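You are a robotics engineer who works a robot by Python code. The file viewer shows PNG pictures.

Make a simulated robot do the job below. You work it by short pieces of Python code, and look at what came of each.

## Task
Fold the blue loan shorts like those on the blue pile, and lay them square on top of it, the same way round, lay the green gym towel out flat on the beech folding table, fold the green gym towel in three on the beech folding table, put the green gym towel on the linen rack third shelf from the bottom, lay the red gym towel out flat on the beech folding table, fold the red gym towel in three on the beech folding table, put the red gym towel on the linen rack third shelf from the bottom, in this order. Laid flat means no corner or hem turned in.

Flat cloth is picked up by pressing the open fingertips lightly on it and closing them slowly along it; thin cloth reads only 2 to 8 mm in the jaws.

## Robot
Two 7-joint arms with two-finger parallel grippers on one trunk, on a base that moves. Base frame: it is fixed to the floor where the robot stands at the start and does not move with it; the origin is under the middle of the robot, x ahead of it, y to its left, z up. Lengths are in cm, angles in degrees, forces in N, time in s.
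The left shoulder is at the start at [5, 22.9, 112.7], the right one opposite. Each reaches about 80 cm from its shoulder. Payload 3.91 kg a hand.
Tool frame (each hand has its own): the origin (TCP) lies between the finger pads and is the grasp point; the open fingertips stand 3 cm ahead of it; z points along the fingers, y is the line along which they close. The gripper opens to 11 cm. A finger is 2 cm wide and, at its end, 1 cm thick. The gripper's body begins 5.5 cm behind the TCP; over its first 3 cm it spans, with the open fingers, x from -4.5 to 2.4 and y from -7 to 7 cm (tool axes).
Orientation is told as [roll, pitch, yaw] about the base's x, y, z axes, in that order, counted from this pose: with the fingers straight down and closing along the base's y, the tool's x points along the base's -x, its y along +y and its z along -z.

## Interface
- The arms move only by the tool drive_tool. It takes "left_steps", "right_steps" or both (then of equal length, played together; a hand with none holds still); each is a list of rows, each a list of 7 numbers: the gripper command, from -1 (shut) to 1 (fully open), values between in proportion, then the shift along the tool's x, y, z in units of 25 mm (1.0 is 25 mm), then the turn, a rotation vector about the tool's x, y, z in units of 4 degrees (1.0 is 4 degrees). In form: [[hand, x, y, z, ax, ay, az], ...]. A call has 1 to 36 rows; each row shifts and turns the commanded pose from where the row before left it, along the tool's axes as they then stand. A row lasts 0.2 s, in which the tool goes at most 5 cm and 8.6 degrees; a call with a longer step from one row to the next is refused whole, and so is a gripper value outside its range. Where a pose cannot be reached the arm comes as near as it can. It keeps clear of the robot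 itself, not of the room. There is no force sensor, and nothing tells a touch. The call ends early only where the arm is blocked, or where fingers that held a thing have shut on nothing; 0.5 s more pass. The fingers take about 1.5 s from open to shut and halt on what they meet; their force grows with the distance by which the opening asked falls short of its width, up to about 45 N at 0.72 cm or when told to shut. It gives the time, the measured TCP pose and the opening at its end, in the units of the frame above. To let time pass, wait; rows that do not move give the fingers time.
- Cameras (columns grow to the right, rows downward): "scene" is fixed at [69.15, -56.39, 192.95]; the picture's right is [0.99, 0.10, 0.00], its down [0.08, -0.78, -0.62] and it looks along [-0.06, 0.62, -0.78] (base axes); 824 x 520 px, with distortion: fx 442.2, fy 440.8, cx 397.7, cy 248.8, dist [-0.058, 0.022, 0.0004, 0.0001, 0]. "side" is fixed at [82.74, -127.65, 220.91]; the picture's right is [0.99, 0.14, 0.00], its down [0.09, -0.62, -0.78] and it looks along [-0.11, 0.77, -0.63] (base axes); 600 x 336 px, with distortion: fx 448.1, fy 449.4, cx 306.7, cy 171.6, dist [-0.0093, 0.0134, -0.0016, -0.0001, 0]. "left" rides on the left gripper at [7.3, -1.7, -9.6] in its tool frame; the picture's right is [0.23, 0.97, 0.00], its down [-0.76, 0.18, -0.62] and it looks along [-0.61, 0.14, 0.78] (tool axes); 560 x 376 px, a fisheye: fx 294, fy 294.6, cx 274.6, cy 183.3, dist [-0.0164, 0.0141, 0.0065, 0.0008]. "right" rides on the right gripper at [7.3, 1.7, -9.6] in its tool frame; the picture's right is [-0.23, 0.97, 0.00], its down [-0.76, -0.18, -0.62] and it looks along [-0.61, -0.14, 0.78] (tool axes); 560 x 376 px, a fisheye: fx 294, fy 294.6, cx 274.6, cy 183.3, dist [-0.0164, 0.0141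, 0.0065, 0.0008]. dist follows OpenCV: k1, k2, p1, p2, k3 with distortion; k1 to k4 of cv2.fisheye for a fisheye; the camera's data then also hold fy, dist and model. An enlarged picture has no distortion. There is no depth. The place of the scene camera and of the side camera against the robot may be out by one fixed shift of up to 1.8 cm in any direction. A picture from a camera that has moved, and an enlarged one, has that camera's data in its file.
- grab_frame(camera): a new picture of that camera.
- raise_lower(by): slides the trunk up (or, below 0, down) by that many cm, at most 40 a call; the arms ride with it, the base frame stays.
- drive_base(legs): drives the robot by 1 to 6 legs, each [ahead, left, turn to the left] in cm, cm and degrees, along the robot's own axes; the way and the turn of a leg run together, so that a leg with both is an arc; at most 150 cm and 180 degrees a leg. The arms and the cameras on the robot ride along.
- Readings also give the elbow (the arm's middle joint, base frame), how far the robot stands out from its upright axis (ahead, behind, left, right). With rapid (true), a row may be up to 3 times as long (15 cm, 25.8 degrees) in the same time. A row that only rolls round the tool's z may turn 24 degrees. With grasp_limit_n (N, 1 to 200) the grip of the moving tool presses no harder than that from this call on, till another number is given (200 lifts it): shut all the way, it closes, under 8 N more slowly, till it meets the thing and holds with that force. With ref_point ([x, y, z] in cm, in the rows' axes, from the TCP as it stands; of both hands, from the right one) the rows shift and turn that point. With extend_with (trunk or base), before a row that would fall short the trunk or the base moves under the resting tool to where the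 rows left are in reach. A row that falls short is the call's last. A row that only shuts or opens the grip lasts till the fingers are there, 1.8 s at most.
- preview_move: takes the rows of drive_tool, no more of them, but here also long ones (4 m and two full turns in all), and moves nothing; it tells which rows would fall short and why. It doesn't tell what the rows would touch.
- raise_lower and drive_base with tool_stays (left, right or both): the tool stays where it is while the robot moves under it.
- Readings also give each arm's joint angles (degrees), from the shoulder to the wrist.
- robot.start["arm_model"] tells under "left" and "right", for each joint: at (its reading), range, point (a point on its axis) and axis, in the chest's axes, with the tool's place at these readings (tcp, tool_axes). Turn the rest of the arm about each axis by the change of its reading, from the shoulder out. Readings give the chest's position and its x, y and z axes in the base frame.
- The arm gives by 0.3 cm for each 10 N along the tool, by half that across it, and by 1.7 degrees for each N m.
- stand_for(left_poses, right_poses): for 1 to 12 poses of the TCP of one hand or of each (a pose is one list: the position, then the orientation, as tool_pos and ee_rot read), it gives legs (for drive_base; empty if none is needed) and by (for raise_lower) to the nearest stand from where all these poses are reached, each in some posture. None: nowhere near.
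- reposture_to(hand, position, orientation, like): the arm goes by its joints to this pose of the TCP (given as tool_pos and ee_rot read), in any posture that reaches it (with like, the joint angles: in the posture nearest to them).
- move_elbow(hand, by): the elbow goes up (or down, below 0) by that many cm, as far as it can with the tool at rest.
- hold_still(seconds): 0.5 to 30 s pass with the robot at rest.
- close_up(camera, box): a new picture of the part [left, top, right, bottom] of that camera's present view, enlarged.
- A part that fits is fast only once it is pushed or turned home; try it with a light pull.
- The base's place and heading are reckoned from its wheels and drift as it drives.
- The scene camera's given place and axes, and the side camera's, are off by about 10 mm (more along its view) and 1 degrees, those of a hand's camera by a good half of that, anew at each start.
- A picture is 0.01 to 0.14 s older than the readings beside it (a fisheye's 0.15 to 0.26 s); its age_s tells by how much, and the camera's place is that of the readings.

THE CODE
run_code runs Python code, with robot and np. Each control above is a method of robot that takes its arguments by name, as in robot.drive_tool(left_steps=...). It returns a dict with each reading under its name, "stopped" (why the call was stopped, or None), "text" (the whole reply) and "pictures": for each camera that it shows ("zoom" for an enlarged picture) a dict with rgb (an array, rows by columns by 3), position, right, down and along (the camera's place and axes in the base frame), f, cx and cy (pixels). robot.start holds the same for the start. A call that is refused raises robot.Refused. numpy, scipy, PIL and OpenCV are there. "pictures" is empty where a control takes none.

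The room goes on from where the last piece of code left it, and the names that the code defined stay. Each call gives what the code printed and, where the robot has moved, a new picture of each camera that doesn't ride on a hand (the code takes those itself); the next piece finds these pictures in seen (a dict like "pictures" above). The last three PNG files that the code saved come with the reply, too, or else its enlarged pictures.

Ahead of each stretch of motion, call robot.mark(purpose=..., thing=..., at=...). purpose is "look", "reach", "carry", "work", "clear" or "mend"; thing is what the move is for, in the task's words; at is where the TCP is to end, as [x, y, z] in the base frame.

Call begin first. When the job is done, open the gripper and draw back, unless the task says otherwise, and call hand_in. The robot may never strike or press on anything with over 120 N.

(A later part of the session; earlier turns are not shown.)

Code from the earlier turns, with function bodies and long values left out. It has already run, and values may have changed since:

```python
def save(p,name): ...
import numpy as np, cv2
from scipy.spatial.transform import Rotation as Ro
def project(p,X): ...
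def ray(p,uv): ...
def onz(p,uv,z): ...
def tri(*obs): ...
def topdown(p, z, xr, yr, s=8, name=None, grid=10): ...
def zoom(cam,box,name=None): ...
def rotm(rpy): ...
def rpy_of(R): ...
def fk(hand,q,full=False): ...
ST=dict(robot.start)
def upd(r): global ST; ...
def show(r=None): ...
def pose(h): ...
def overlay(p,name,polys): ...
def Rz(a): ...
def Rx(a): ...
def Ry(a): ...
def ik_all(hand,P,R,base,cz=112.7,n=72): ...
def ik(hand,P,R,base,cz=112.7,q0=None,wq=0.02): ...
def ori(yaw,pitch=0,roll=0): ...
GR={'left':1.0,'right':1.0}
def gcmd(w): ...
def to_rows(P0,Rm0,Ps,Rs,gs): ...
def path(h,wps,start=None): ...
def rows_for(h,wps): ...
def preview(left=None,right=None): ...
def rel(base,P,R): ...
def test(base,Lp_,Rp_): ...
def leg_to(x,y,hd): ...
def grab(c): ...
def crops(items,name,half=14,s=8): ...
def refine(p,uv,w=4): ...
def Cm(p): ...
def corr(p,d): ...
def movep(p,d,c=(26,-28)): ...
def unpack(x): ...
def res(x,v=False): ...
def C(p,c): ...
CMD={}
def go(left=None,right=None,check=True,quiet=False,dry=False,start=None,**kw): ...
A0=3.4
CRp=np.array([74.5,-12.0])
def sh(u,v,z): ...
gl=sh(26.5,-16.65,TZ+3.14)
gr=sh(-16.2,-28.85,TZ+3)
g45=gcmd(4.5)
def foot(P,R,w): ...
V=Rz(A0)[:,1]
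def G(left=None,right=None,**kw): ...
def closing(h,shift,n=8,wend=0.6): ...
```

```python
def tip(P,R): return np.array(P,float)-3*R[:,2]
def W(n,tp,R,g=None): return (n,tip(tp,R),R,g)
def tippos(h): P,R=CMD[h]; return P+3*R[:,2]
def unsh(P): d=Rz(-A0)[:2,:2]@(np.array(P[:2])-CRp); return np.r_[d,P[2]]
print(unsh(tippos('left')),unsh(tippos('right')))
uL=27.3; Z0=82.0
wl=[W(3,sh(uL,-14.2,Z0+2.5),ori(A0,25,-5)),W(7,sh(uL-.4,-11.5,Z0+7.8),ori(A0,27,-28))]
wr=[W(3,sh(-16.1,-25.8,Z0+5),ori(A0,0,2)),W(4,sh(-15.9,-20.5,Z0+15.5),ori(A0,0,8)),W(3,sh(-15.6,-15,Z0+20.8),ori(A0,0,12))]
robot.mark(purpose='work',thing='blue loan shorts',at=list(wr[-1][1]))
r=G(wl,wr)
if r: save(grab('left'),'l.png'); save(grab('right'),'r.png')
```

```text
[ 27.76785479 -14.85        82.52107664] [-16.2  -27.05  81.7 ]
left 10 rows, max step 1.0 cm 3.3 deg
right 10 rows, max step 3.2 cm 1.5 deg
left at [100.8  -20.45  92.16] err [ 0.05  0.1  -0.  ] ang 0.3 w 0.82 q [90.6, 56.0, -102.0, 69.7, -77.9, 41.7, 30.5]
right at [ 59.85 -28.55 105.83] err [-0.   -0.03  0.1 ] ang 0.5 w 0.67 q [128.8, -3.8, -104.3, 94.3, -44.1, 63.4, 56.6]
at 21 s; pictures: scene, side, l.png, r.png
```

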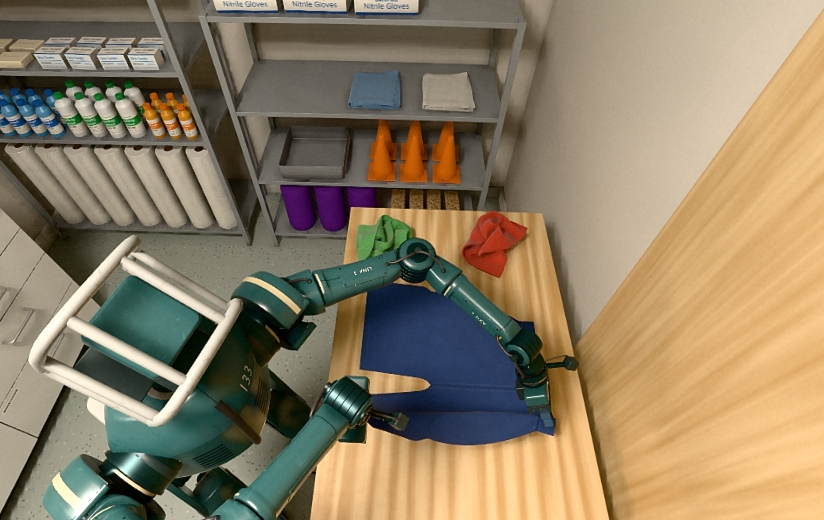

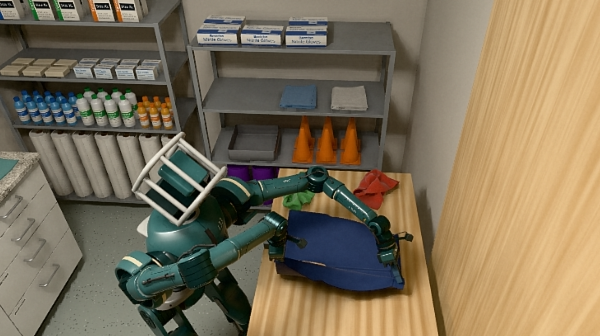

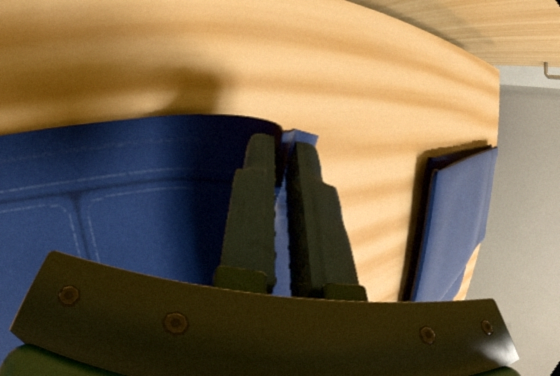

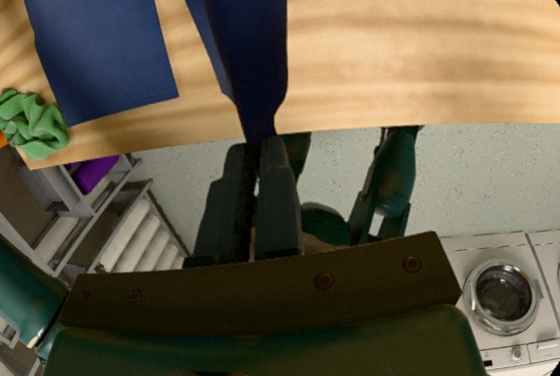

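```python
def base_move(legs,stay=None):
    b0=list(ST['robot x, y, heading']); old={h:pose(h) for h in('left','right')}
    kw={'tool_stays':stay} if stay else {}
    r=robot.drive_base(legs=legs,**kw); upd(r)
    resync(); print('base',ST['robot x, y, heading'],'stopped',r['stopped'],'t',ST['time'],'L',ST['left_tool_pos'],'R',ST['right_tool_pos'],ST['left_grip_width'],ST['right_grip_width'])
    return r
def resync():
    for h in('left','right'): CMD[h]=pose(h)
b=ST['robot x, y, heading']; t=np.array(b[:2])+V[:2]*22
robot.mark(purpose='work',thing='blue loan shorts',at=list(CMD['right'][0]+V*22))
r=base_move([leg_to(t[0],t[1],b[2])])
print(unsh(tippos('left')),unsh(tippos('right')))
zoom('scene',[320,230,600,480],'z1.png'); zoom('side',[250,170,430,320],'z2.png')
```

```text
base [25.53, -5.8, -24.8] stopped None t 24.2 L [99.4, 1.97, 92.15] R [58.5, -6.36, 105.8] 0.82 0.67
[26.88251584 11.04893662 89.79425862] [-15.63001861   7.21292727 102.86775678]
at 25 s; pictures: scene, side, z1.png, z2.png
```

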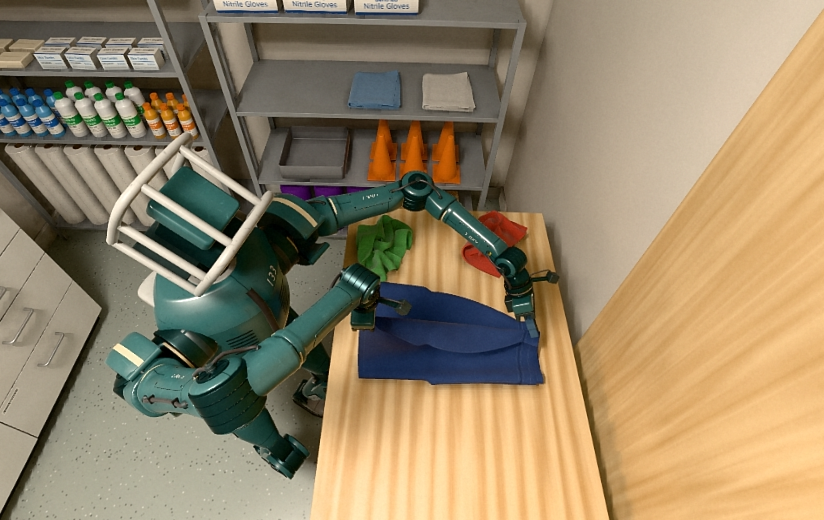

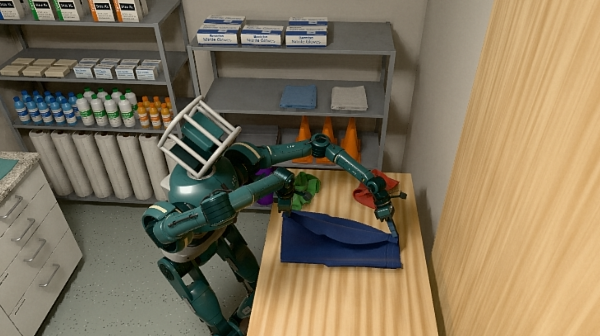

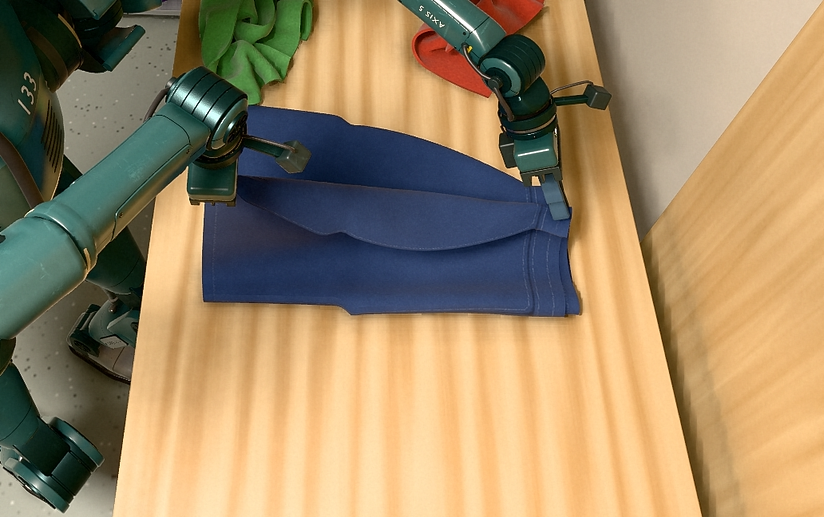

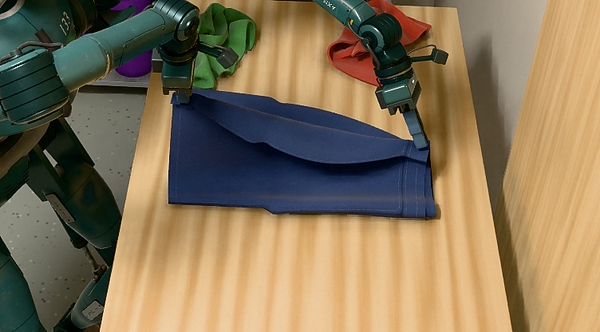

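```python
base=(27,17,-25)
print(ik('left',*pose('left'),base,q0=ST['left_joint angles'])); print(ik('right',*pose('right'),base,q0=ST['right_joint angles']))
Rl=ori(A0,25,-42); Rr=ori(A0,-3,-32)
print(ik('left',tip(sh(27.3,14.6,83.3),Rl),Rl,base,q0=ST['left_joint angles'])); print(ik('right',tip(sh(-16.2,26.6,83.3),Rr),Rr,base,q0=ST['right_joint angles']))
robot.mark(purpose='work',thing='blue loan shorts',at=list(CMD['right'][0]))
r=base_move([leg_to(*base)],'both')
L3,R3=grab('left'),grab('right'); save(L3,'l.png'); save(R3,'r.png'); show()
```

```text
{'q': array([  91.,   23., -106.,   52.,  -86.,   41.,   52.]), 'err': 0.0, 'aerr': 0.0, 'd': 56.6, 'elbow': array([34., 33., -0.]), 'wrist': array([61., 21., -6.])}
{'q': array([ 128.,   32., -114.,  108.,  -50.,   72.,   35.]), 'err': 0.0, 'aerr': 0.0, 'd': 39.2, 'elbow': array([ 27., -38.,  16.]), 'wrist': array([ 41., -11.,  12.])}
{'q': array([ 76.,  31., -93.,  51., -69.,  31.,  23.]), 'err': 0.01, 'aerr': 0.0, 'd': 56.9, 'elbow': array([32., 37., -7.]), 'wrist': array([ 60.,  29., -15.])}
{'q': array([  76.,  -23., -101.,   84., -105.,  115.,   79.]), 'err': 0.41, 'aerr': 0.4, 'd': 48.4, 'elbow': array([32., -9., -7.]), 'wrist': array([ 24.,  20., -11.])}
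base [26.29, 16.31, -24.8] stopped None t 30.1 L [99.24, 1.83, 92.1] R [58.33, -6.59, 105.81] 0.82 0.67
   time 30.1
   left_tool_pos [99.24, 1.83, 92.1]
   left_ee_rot [28.2, 27.0, -176.3]
   left_grip_width 0.82
   left_joint angles [89.9, 23.9, -103.1, 52.4, -88.1, 41.7, 52.7]
   right_tool_pos [58.33, -6.59, 105.81]
   right_ee_rot [-12.3, -0.1, -176.8]
   right_grip_width 0.67
   right_joint angles [127.2, 31.8, -113.0, 107.5, -50.4, 72.7, 36.1]
   robot x, y, heading [26.29, 16.31, -24.8]
   chest position [26.46, 16.51, 112.66]
at 30 s; pictures: scene, side, l.png, r.png
```

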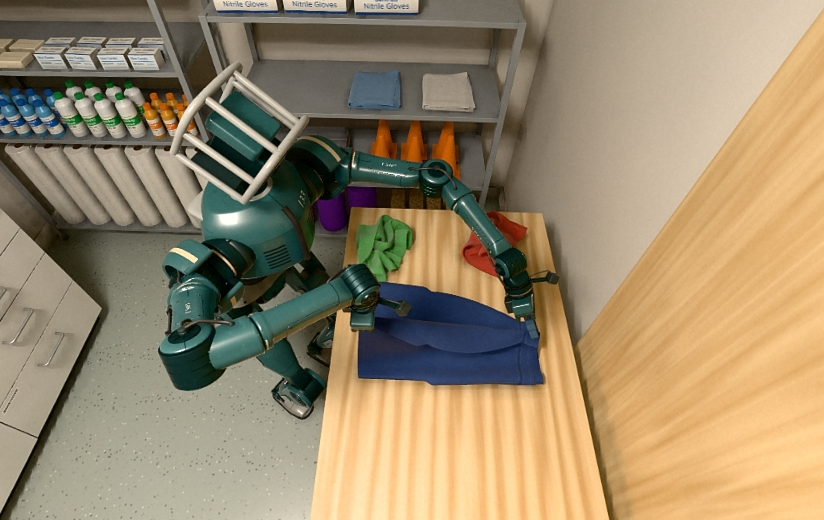

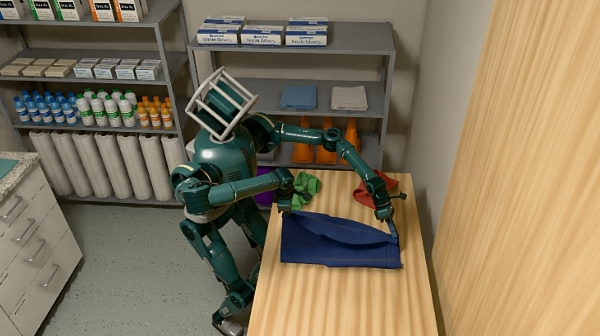

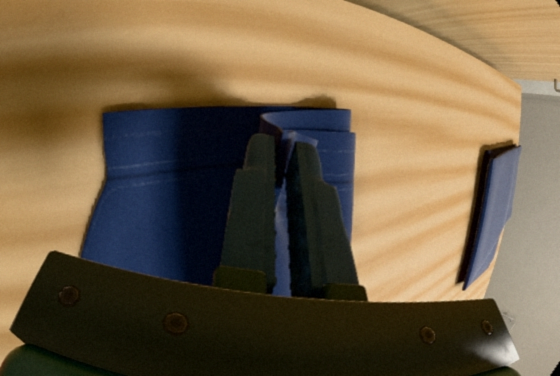

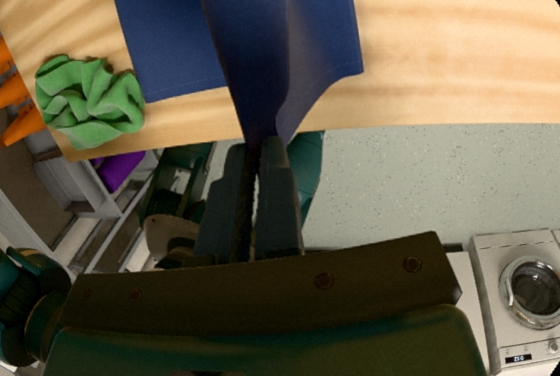

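```python
L3c,R3c=C(L3,'left'),C(R3,'right')
zl=C(zoom('left',[80,80,380,260],'z1.png'),'left')
print('WL',unsh(onz(L3c,(104,113),82.3)[0]),'HL',unsh(onz(R3c,(145,102),81.8)[0]),'inner corner',unsh(onz(R3c,(363,73),82.3)[0]),'fold',unsh(onz(L3c,(350,109),82.6)[0]))
zs=C(zoom('scene',[340,260,570,410]),'scene')
_=topdown(zs,82,(45,115),(-25,30),s=12,name='a.png',grid=5)
_=topdown(R3c,81.8,(40,80),(-25,52),s=12,name='b.png',grid=5)
```

```text
WL [29.20993584 18.6924098  82.3       ] HL [-18.22146239  31.60481296  81.8       ] inner corner [-18.99927867   0.95184058  82.3       ] fold [28.87808898 -0.56115995 82.6       ]
at 31 s; pictures: z1.png, a.png, b.png
```

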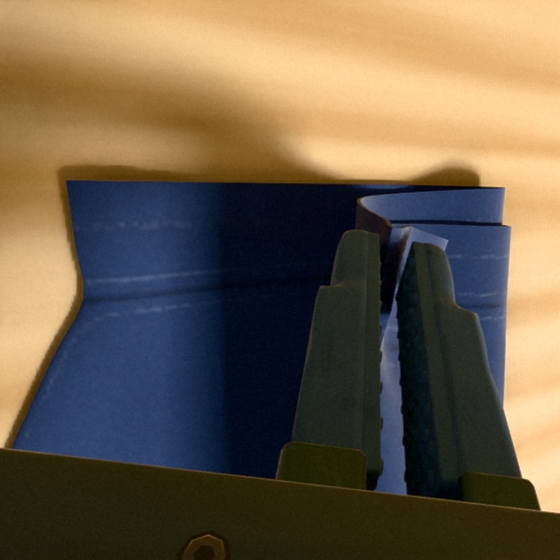

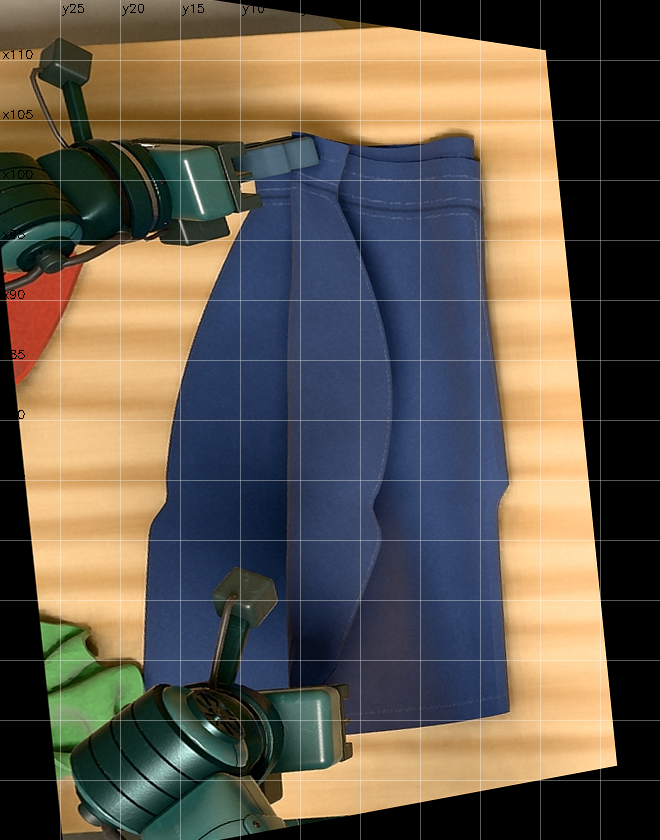

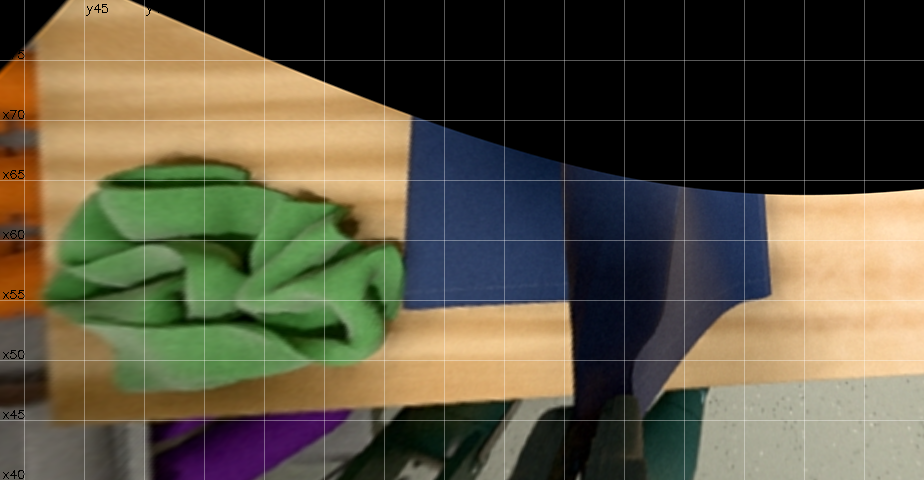

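```python
wl=[W(6,sh(27.0,12.0,88.3),ori(A0,27,-38)),W(7,sh(27.3,13.9,83.9),ori(A0,25,-48))]
wr=[W(4,sh(-15.8,14.5,102.3),ori(A0,0,-3)),W(4,sh(-15.9,22.5,94.5),ori(A0,-3,-17)),W(5,sh(-15.9,26.4,83.6),ori(A0,-6,-28))]
robot.mark(purpose='work',thing='blue loan shorts',at=list(wr[-1][1]))
r=G(wl,wr)
if r:
    zs=C(zoom('scene',[340,250,570,400],'z1.png'),'scene'); save(grab('left'),'l.png'); save(grab('right'),'r.png')
```

```text
left 13 rows, max step 0.9 cm 1.7 deg
right 13 rows, max step 3.4 cm 3.8 deg
left at [99.96  5.61 85.78] err [ 0.01 -0.06  0.06] ang 0.2 w 0.82 q [70.5, 30.9, -80.6, 47.1, -64.6, 33.7, 10.1]
right at [57.27 14.9  86.25] err [0.01 0.07 0.02] ang 0.2 w 0.65 q [81.4, -23.6, -102.1, 81.2, -97.2, 109.1, 76.3]
at 36 s; pictures: scene, side, z1.png, l.png, r.png
```

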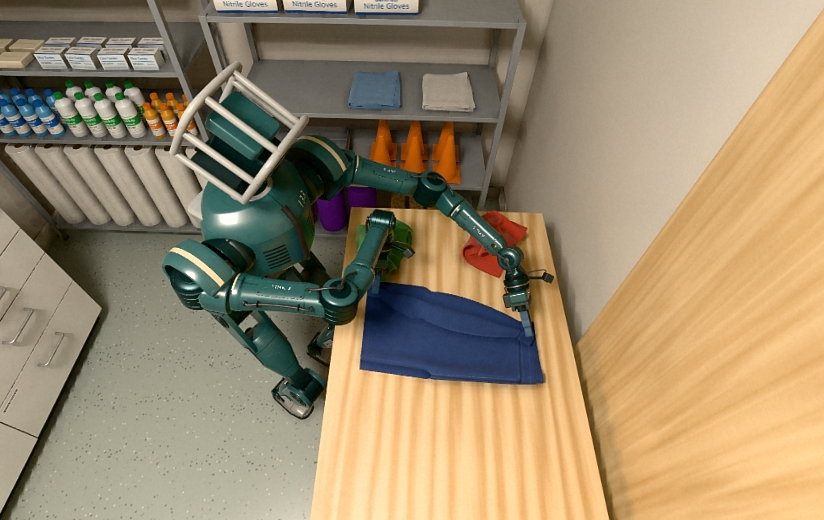

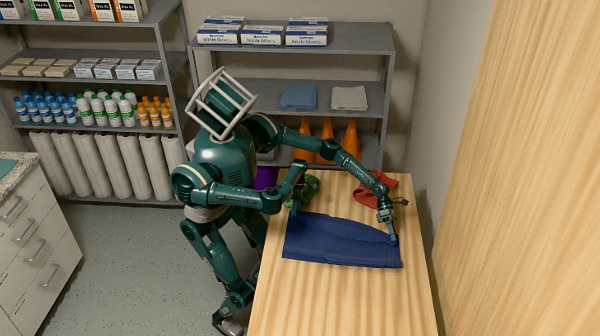

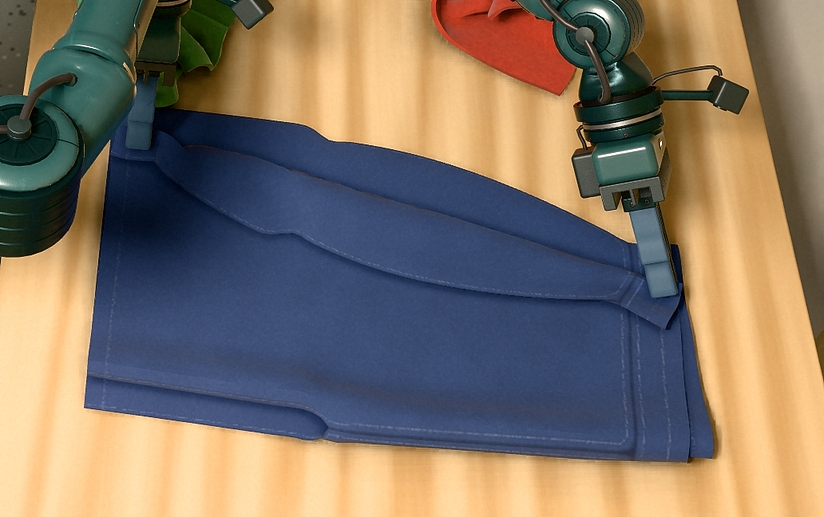

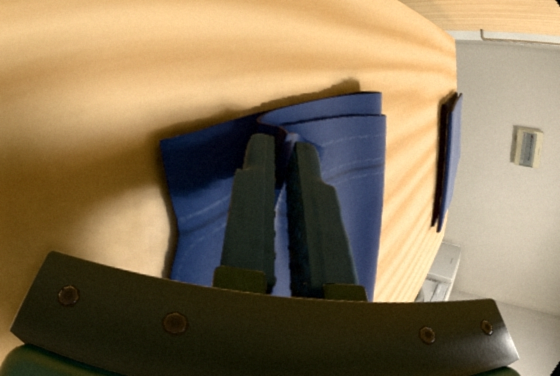

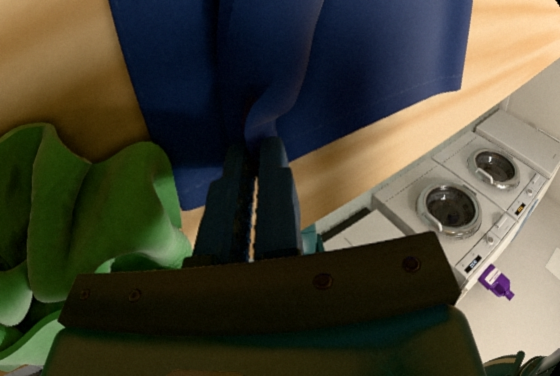

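```python
g3=gcmd(3.0)
wl=[W(3,sh(27.3,14.9,85.0),ori(A0,25,-46),g3),W(3,sh(27.2,18.5,86.2),ori(A0,25,-40),g3),W(5,sh(24,19,93),ori(A0,25,-22),g3)]
wr=[W(3,sh(-15.9,27.2,84.3),ori(A0,-6,-25),g3),W(3,sh(-15.7,29.8,86),ori(A0,-6,-16),g3),W(5,sh(-13,27,94),ori(A0,-3,-5),g3)]
robot.mark(purpose='clear',thing='blue loan shorts',at=list(wr[-1][1]))
r=G(wl,wr)
if r:
    zs=C(zoom('scene',[340,250,570,400],'z1.png'),'scene'); save(grab('left'),'l.png'); save(grab('right'),'r.png')
```

```text
left 11 rows, max step 2.2 cm 3.6 deg
right 11 rows, max step 2.6 cm 3.0 deg
left at [96.09  9.39 95.53] err [-0.   -0.05  0.01] ang 0.3 w 2.96 q [96.9, 38.4, -103.9, 73.6, -94.9, 51.4, 62.8]
right at [60.11 14.52 97.05] err [0.05 0.07 0.07] ang 0.3 w 3.0 q [94.5, -10.0, -87.8, 90.5, -84.1, 97.1, 72.0]
at 38 s; pictures: scene, side, z1.png, l.png, r.png
```

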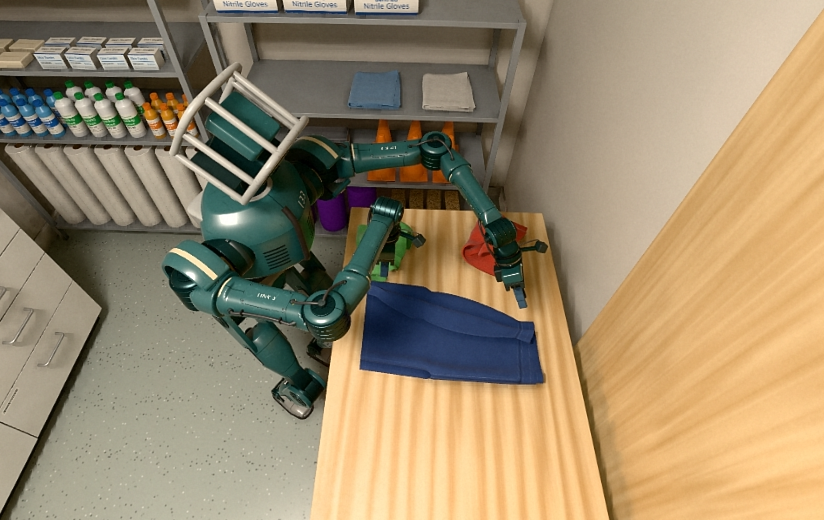

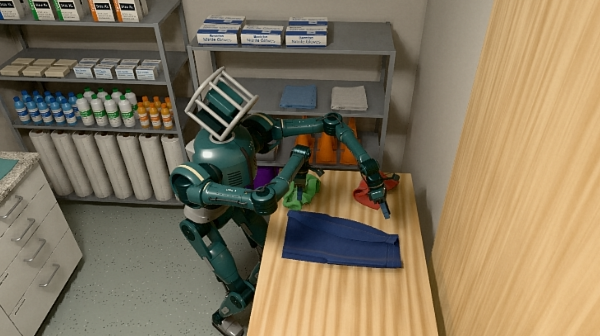

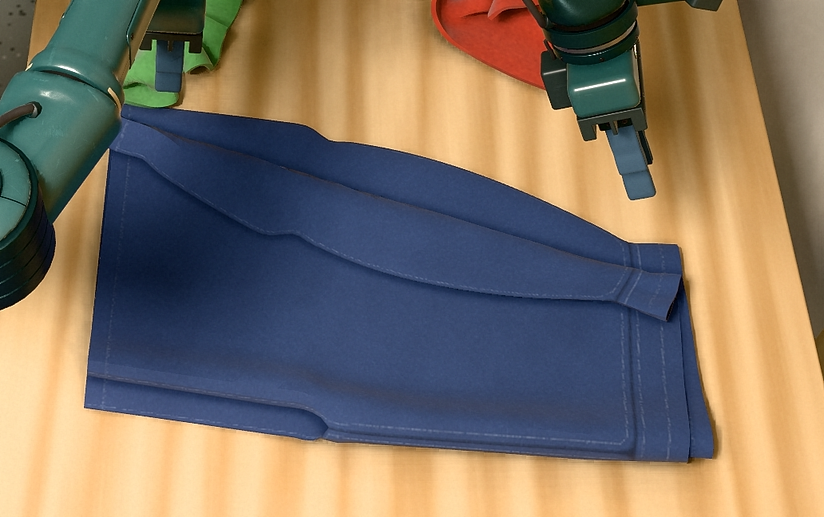

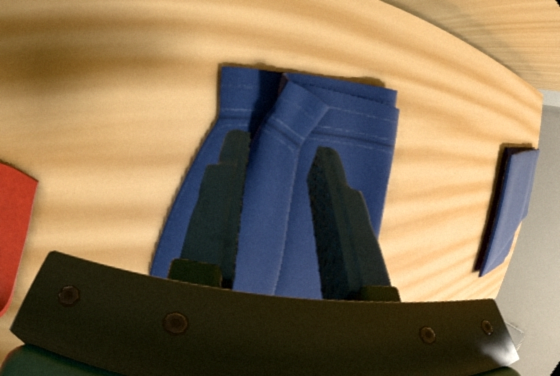

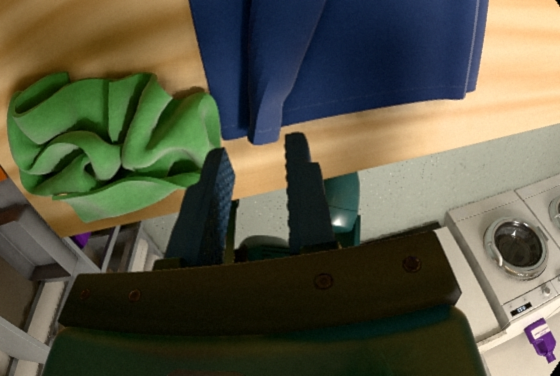

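```python
L4,R4=C(grab('left'),'left'),C(grab('right'),'right')
zl4=C(zoom('left',[190,40,410,260],'z1.png'),'left'); zr4=C(zoom('right',[170,0,370,170],'z2.png'),'right')
zs4=zs
_=topdown(zs,83,(48,112),(-20,28),s=14,name='a.png',grid=5)
```

```text
at 38 s; pictures: z1.png, z2.png, a.png
```

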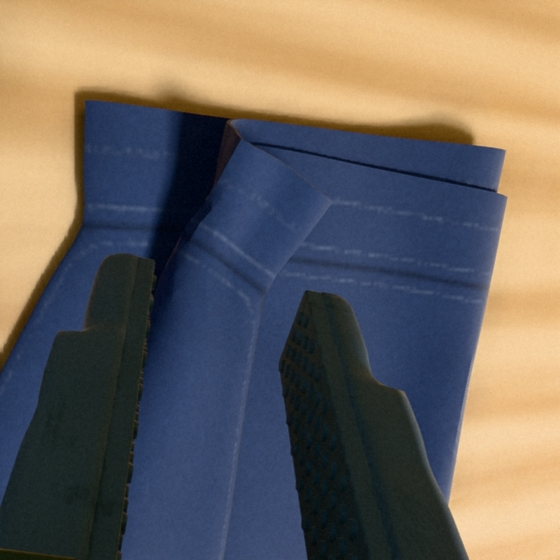

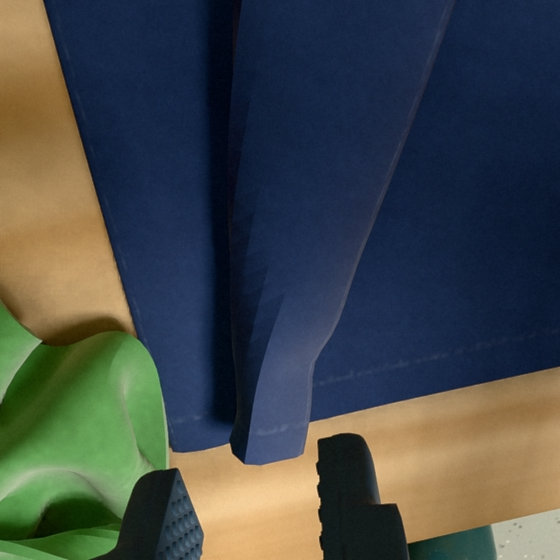

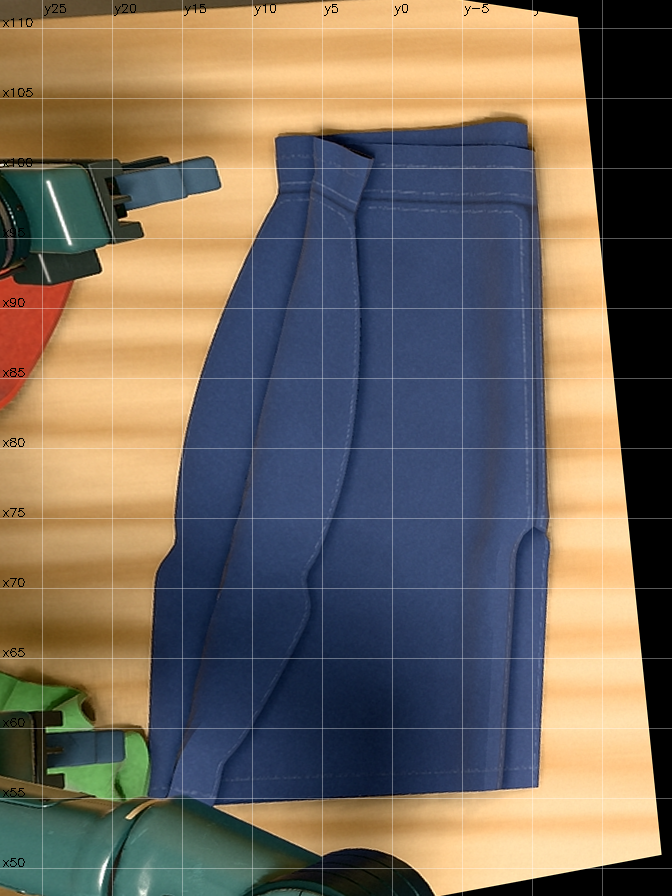

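```python
for n,a,b in[('flap waist corner',(332,201),(668,321)),('hinge waist',(230,122),(681,274)),('top cf',(507,196),(689,462)),('bot cf',(505,148),(714,457)),('WL',(85,100),(679,244)),('flap band end',(262,293),(620,302))]:
    X,e=tri((zl4,a),(zs4,b)); print(n,X,e,unsh(X).round(1))
for n,a,b in[('flap hem corner',(304,454),(111,150))]:
    X,e=tri((zr4,a),(zs4,b)); print(n,X,e,unsh(X).round(1))
for n,a,b in[('top inner',(466,97),(87,377)),('bot inner',(476,91),(85,407))]:
    X,e=tri((R4,a),(zs4,b)); print(n,X,e,unsh(X).round(1))
sd4=C(zoom('side',[275,200,410,275],'z1.png'),'side')
zoom('right',[430,40,510,120],'z2.png'); zoom('left',[250,55,340,145],'z3.png')
```

```text
flap waist corner [100.2    0.29  85.07] [0.04, 0.04] [26.4 10.7 85.1]
hinge waist [101.97   4.64  84.84] [0.26, 0.26] [28.4 15.  84.8]
top cf [101.31 -10.3   83.53] [0.09, 0.09] [26.9  0.1 83.5]
bot cf [103.26  -9.69  83.46] [0.11, 0.11] [28.8  0.6 83.5]
WL [102.52   8.73  82.47] [0.01, 0.01] [29.2 19.  82.5]
flap band end [96.77  2.12 84.04] [0.12, 0.12] [23.1 12.8 84. ]
flap hem corner [54.45 12.63 83.57] [0.43, 0.43] [-18.6  25.8  83.6]
top inner [55.64 -7.89 82.91] [0.05, 0.05] [-18.6   5.2  82.9]
bot inner [55.8  -9.99 82.11] [0.01, 0.01] [-18.5   3.1  82.1]
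at 38 s; pictures: z1.png, z2.png, z3.png
```

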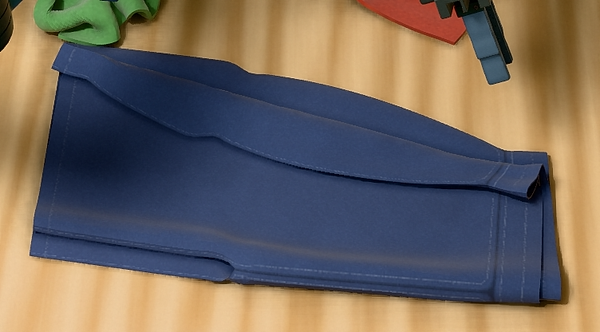

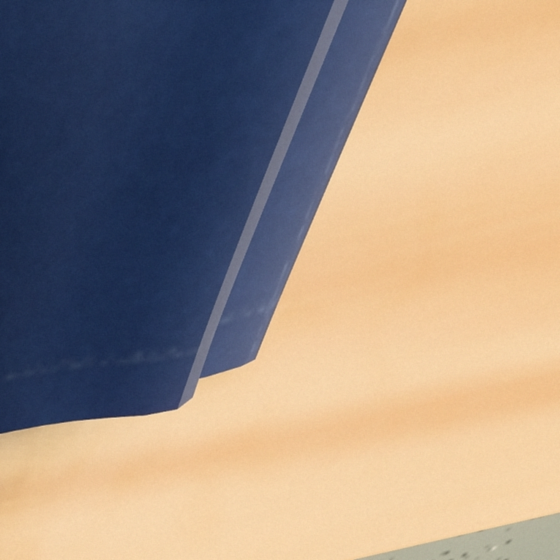

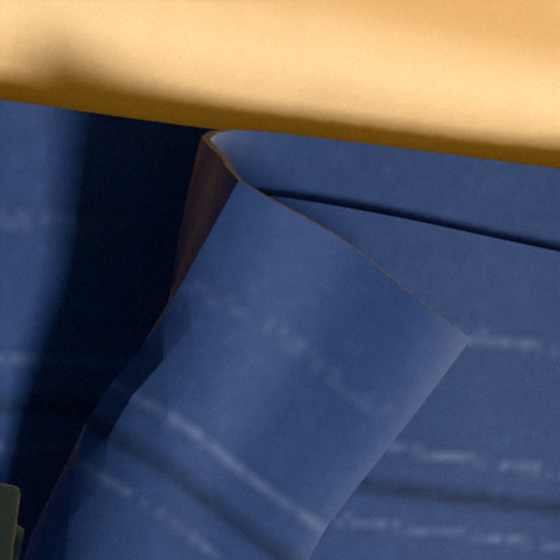

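```python
def low(P,R,w=0.0):
    # TCP so that the lowest fingertip corner is at height P[2], tip centre over P[:2]
    c=tip(P,R); dz=abs(R[2,0])*1+abs(R[2,1])*(w/2+.7); return c+[0,0,dz]
def WL_(n,P,R,g=None,w=0): return (n,low(P,R,w),R,g)
Rl=ori(-10,33); Rr=ori(-10,0); gs=gcmd(0.4)
wl=[WL_(5,[89.5,0,88.5],Rl,gs),WL_(3,[88.7,-1,83.25],Rl,gs),WL_(12,[91.5,14.5,83.2],Rl,gs),WL_(4,[91,16,90],Rl,gs)]
wr=[WL_(5,[63.3,5.5,88.5],Rr,gs),WL_(3,[63,4.6,83.0],Rr,gs),WL_(12,[65.8,21,82.95],Rr,gs),WL_(4,[66,20,91],Rr,gs)]
robot.mark(purpose='mend',thing='blue loan shorts',at=list(wr[-1][1]))
r=G(wl,wr)
if r:
    zs=C(zoom('scene',[340,250,570,400],'z1.png'),'scene'); save(grab('left'),'l.png'); save(grab('right'),'r.png')
```

```text
left 24 rows, max step 3.6 cm 4.2 deg
right 24 rows, max step 2.9 cm 2.9 deg
left at [89.39 16.2  93.05] err [-0.   -0.08 -0.01] ang 0.2 w 0.44 q [107.7, 45.4, -120.8, 99.7, -114.8, 60.0, 79.2]
right at [66.03 20.07 94.01] err [0.03 0.07 0.01] ang 0.2 w 0.42 q [89.1, -20.5, -88.4, 71.4, -91.6, 91.5, 77.0]
at 43 s; pictures: scene, side, z1.png, l.png, r.png
```

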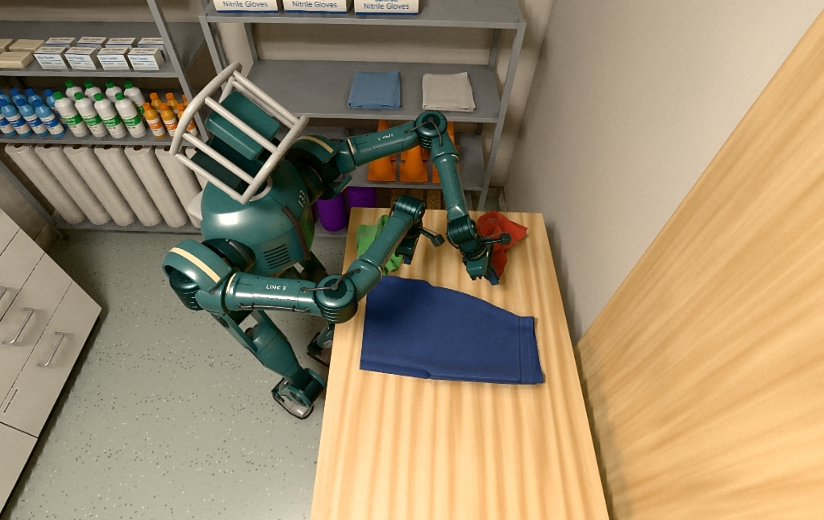

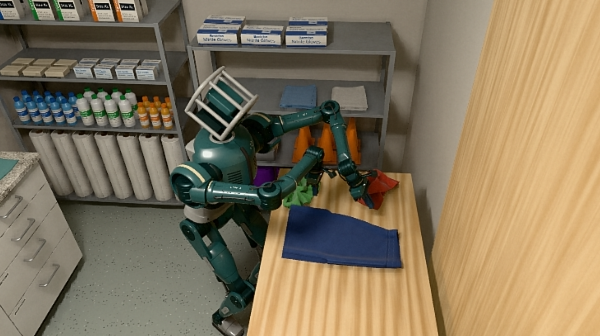

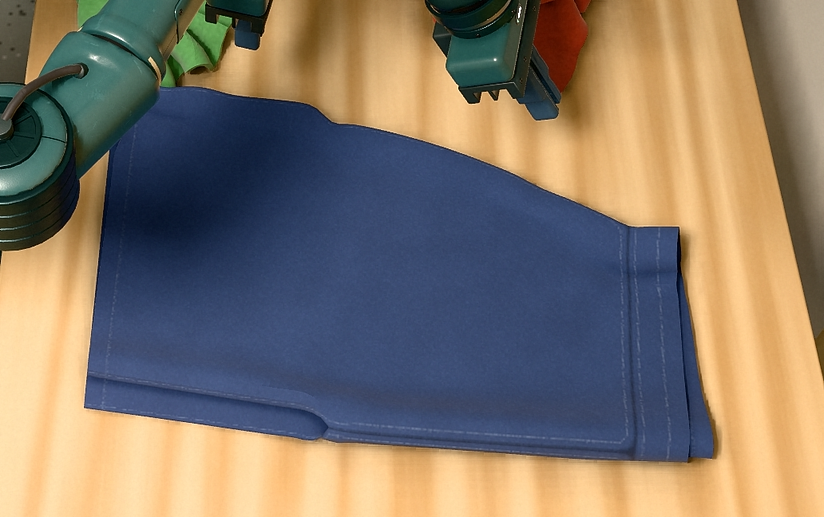

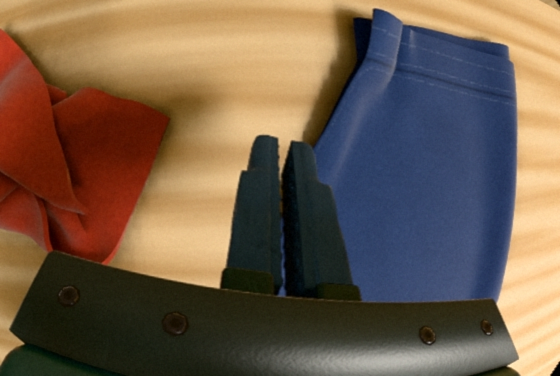

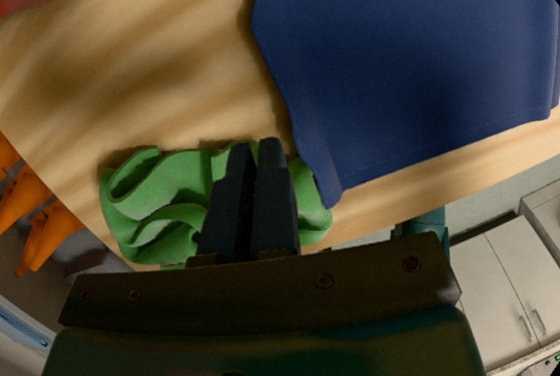

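```python
zs5=zs
zl5=C(zoom('left',[330,0,540,130],'z1.png'),'left'); zw=C(zoom('scene',[490,305,570,395],'z2.png'),'scene')
_=topdown(zs,82.8,(48,112),(-20,28),s=14,name='a.png',grid=5)
```

```text
at 43 s; pictures: z1.png, z2.png, a.png
```

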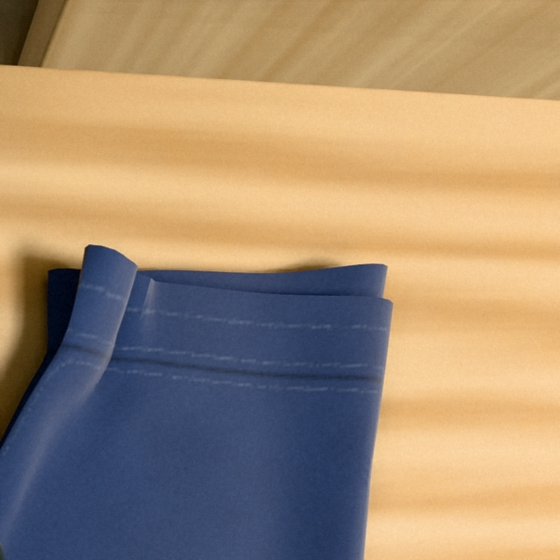

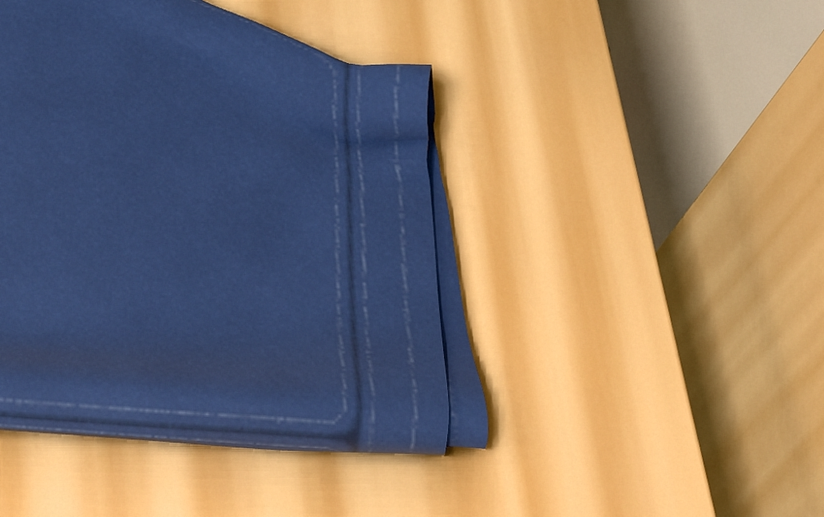

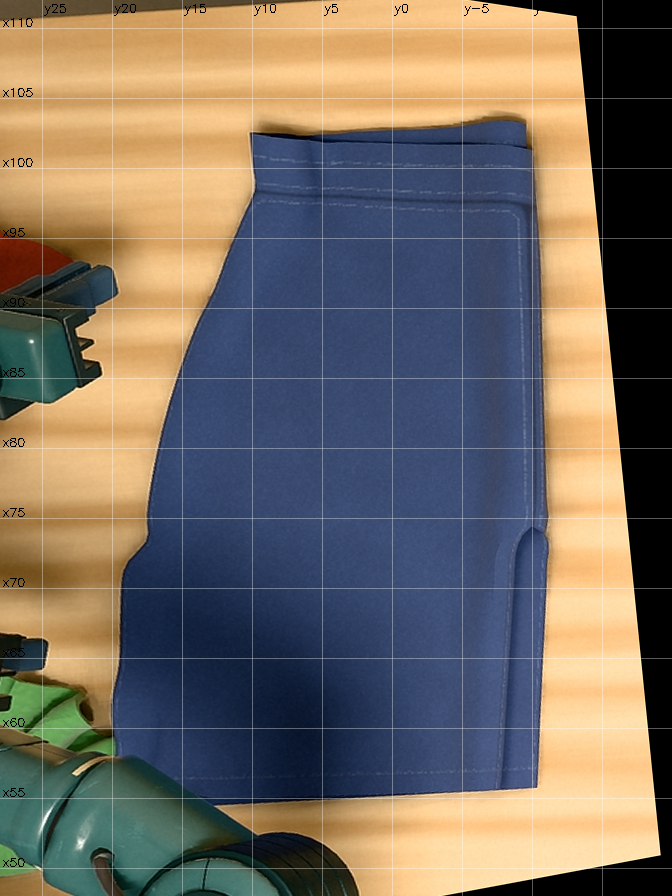

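```python
def anch(A,R,w,side):
    """TCP so that the inner tip edge of the finger on tool-y side `side` is at A"""
    return np.array(A,float)-R@np.array([0,side*w/2,3])
YH=A0-90
AL=np.array([60.7,14.6,82.6]); AR=np.array([61.7,-4.3,82.6])
Rh=ori(YH,0,8.2); print(Rh.round(2))
g7=gcmd(7)
wl=[(7,[74,18,97],ori(-45,14,0),0),(8,anch(AL+[0,0,3.5],Rh,7,-1),Rh,g7)]
wr=[(7,[61,3,95],ori(-50,0,3),0),(8,anch(AR+[0,0,3.5],Rh,7,-1),Rh,g7)]
robot.mark(purpose='reach',thing='blue loan shorts',at=list(anch(AL,Rh,7,-1)))
r=G(wl,wr)
if r:
    L6,R6=C(grab('left'),'left'),C(grab('right'),'right')
    overlay(C(zoom('left',[100,40,460,280]),'left'),'l.png',foot(anch(AL,Rh,7,-1),Rh,7)); overlay(C(zoom('right',[100,40,460,280]),'right'),'r.png',foot(anch(AR,Rh,7,-1),Rh,7))
```

```text
[[ 0.06 -0.99  0.14]
 [-1.   -0.06  0.01]
 [-0.   -0.14 -0.99]]
left 15 rows, max step 2.9 cm 5.7 deg
right 15 rows, max step 3.2 cm 5.7 deg
left at [56.81 14.33 88.54] err [-0.   -0.04 -0.03] ang 0.5 w 7.01 q [108.7, 27.7, -120.0, 138.4, -100.9, 69.8, 48.0]
right at [57.77 -4.48 88.55] err [-0.04  0.05 -0.02] ang 0.2 w 6.99 q [80.7, 31.0, -90.7, 119.5, -106.7, 84.9, 150.6]
at 47 s; pictures: scene, side, l.png, r.png
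```

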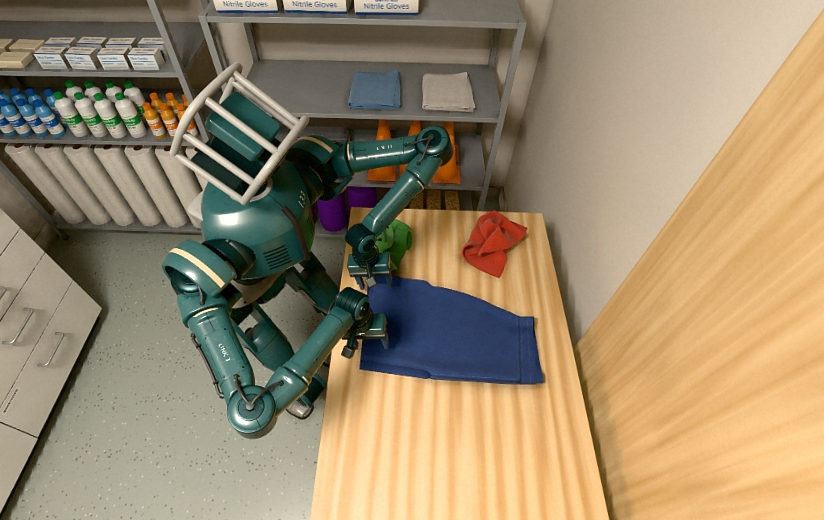

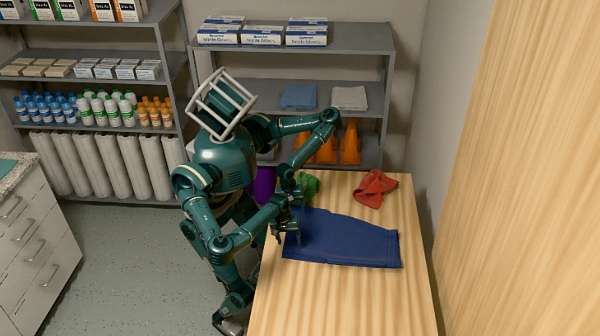

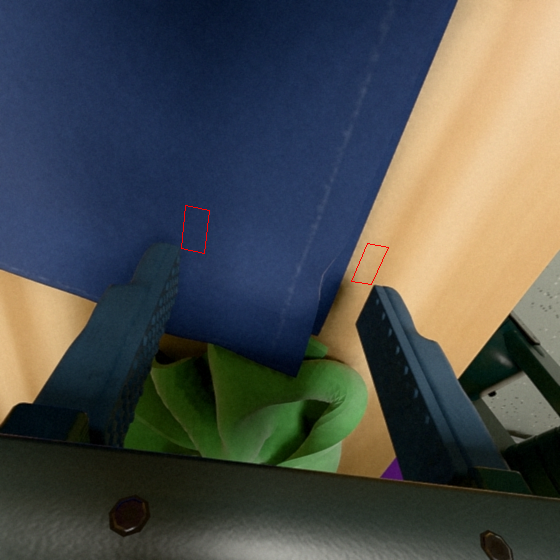

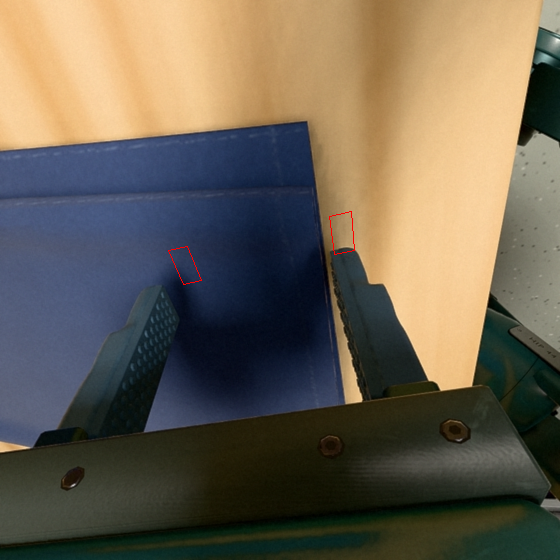

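```python
AL[2]=82.7; AR[2]=82.6
r=G([(2,anch(AL+[0,0,.8],Rh,7,-1),Rh),(2,anch(AL,Rh,7,-1),Rh)],[(2,anch(AR+[0,0,.8],Rh,7,-1),Rh),(2,anch(AR,Rh,7,-1),Rh)])
for h in('left','right'): print(h,np.degrees(Ro.from_matrix(CMD[h][1].T@pose(h)[1]).as_rotvec()).round(2))
zoom('left',[140,80,420,220],'l.png'); zoom('right',[140,80,420,220],'r.png')
```

```text
left 4 rows, max step 1.6 cm 0.0 deg
right 4 rows, max step 1.7 cm 0.0 deg
left at [56.81 14.31 85.51] err [-0.   -0.06  0.34] ang 0.4 w 6.97 q [103.9, 26.6, -123.2, 136.6, -107.3, 68.5, 49.7]
right at [57.8  -4.49 85.22] err [-0.01  0.04  0.15] ang 0.2 w 6.99 q [77.1, 30.6, -93.3, 117.8, -111.5, 82.3, 150.0]
left [-0.1   0.34  0.25]
right [-0.   -0.13 -0.18]
at 48 s; pictures: scene, side, l.png, r.png
```

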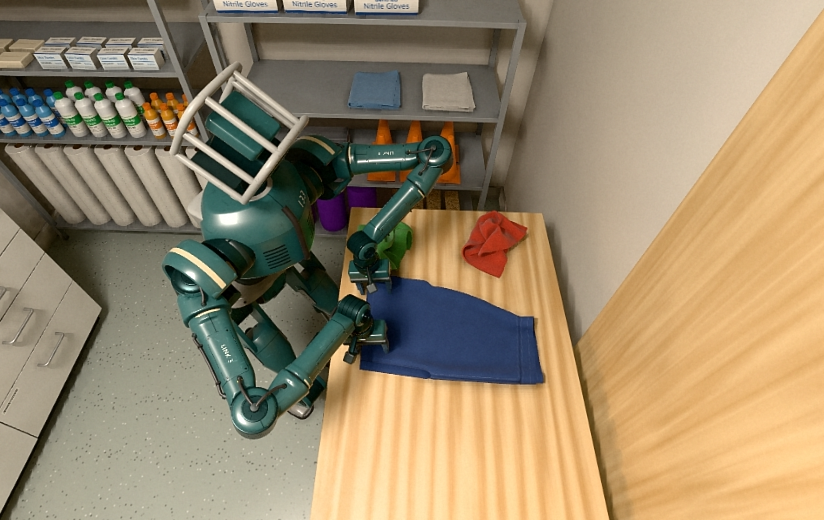

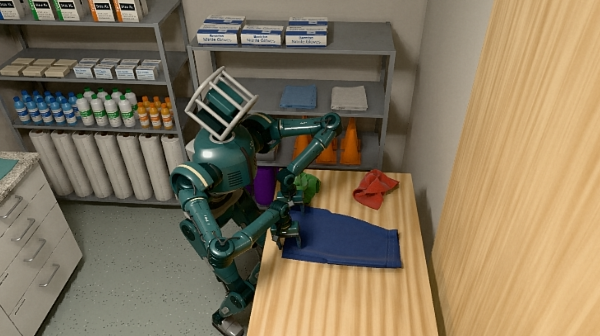

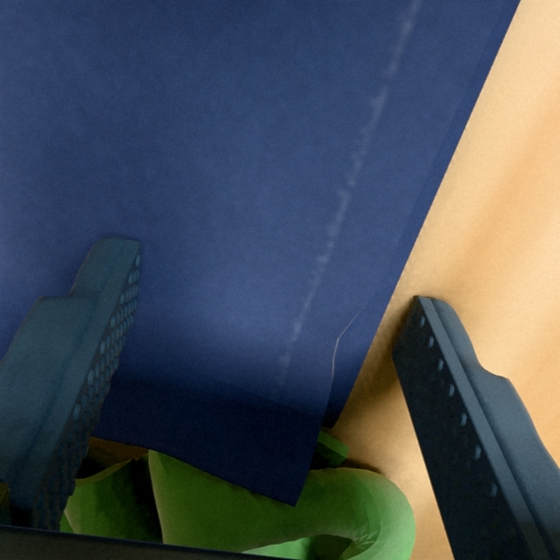

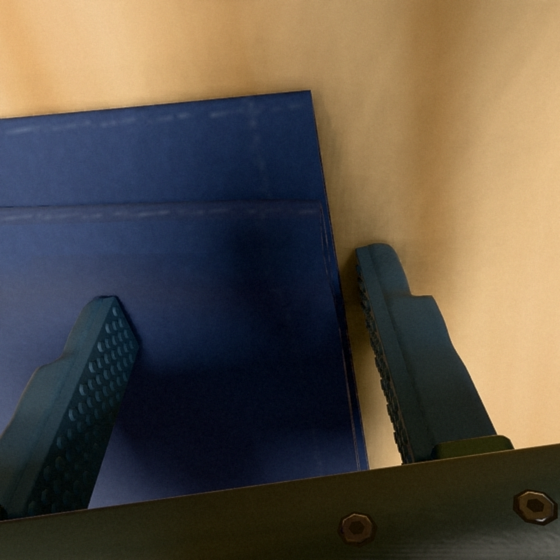

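```python
L7,R7=C(grab('left'),'left'),C(grab('right'),'right')
for h,a,b in(('left',L6,L7),('right',R6,R7)):
    d=Ro.from_matrix(Cm(b)@np.linalg.inv(Cm(a))).as_rotvec(); print(h,np.degrees(Rh.T@d).round(2),(b['position']-a['position']).round(2))
zoom('right',[290,120,380,210],'r.png'); zoom('left',[290,120,380,210],'l.png'); zoom('side',[270,200,320,262],'z1.png')
```

```text
left [-0.4   0.08  0.01] [ 0.05 -0.   -3.03]
right [-0.07  0.09 -0.2 ] [ 0.09  0.02 -3.3 ]
at 48 s; pictures: r.png, l.png, z1.png
```

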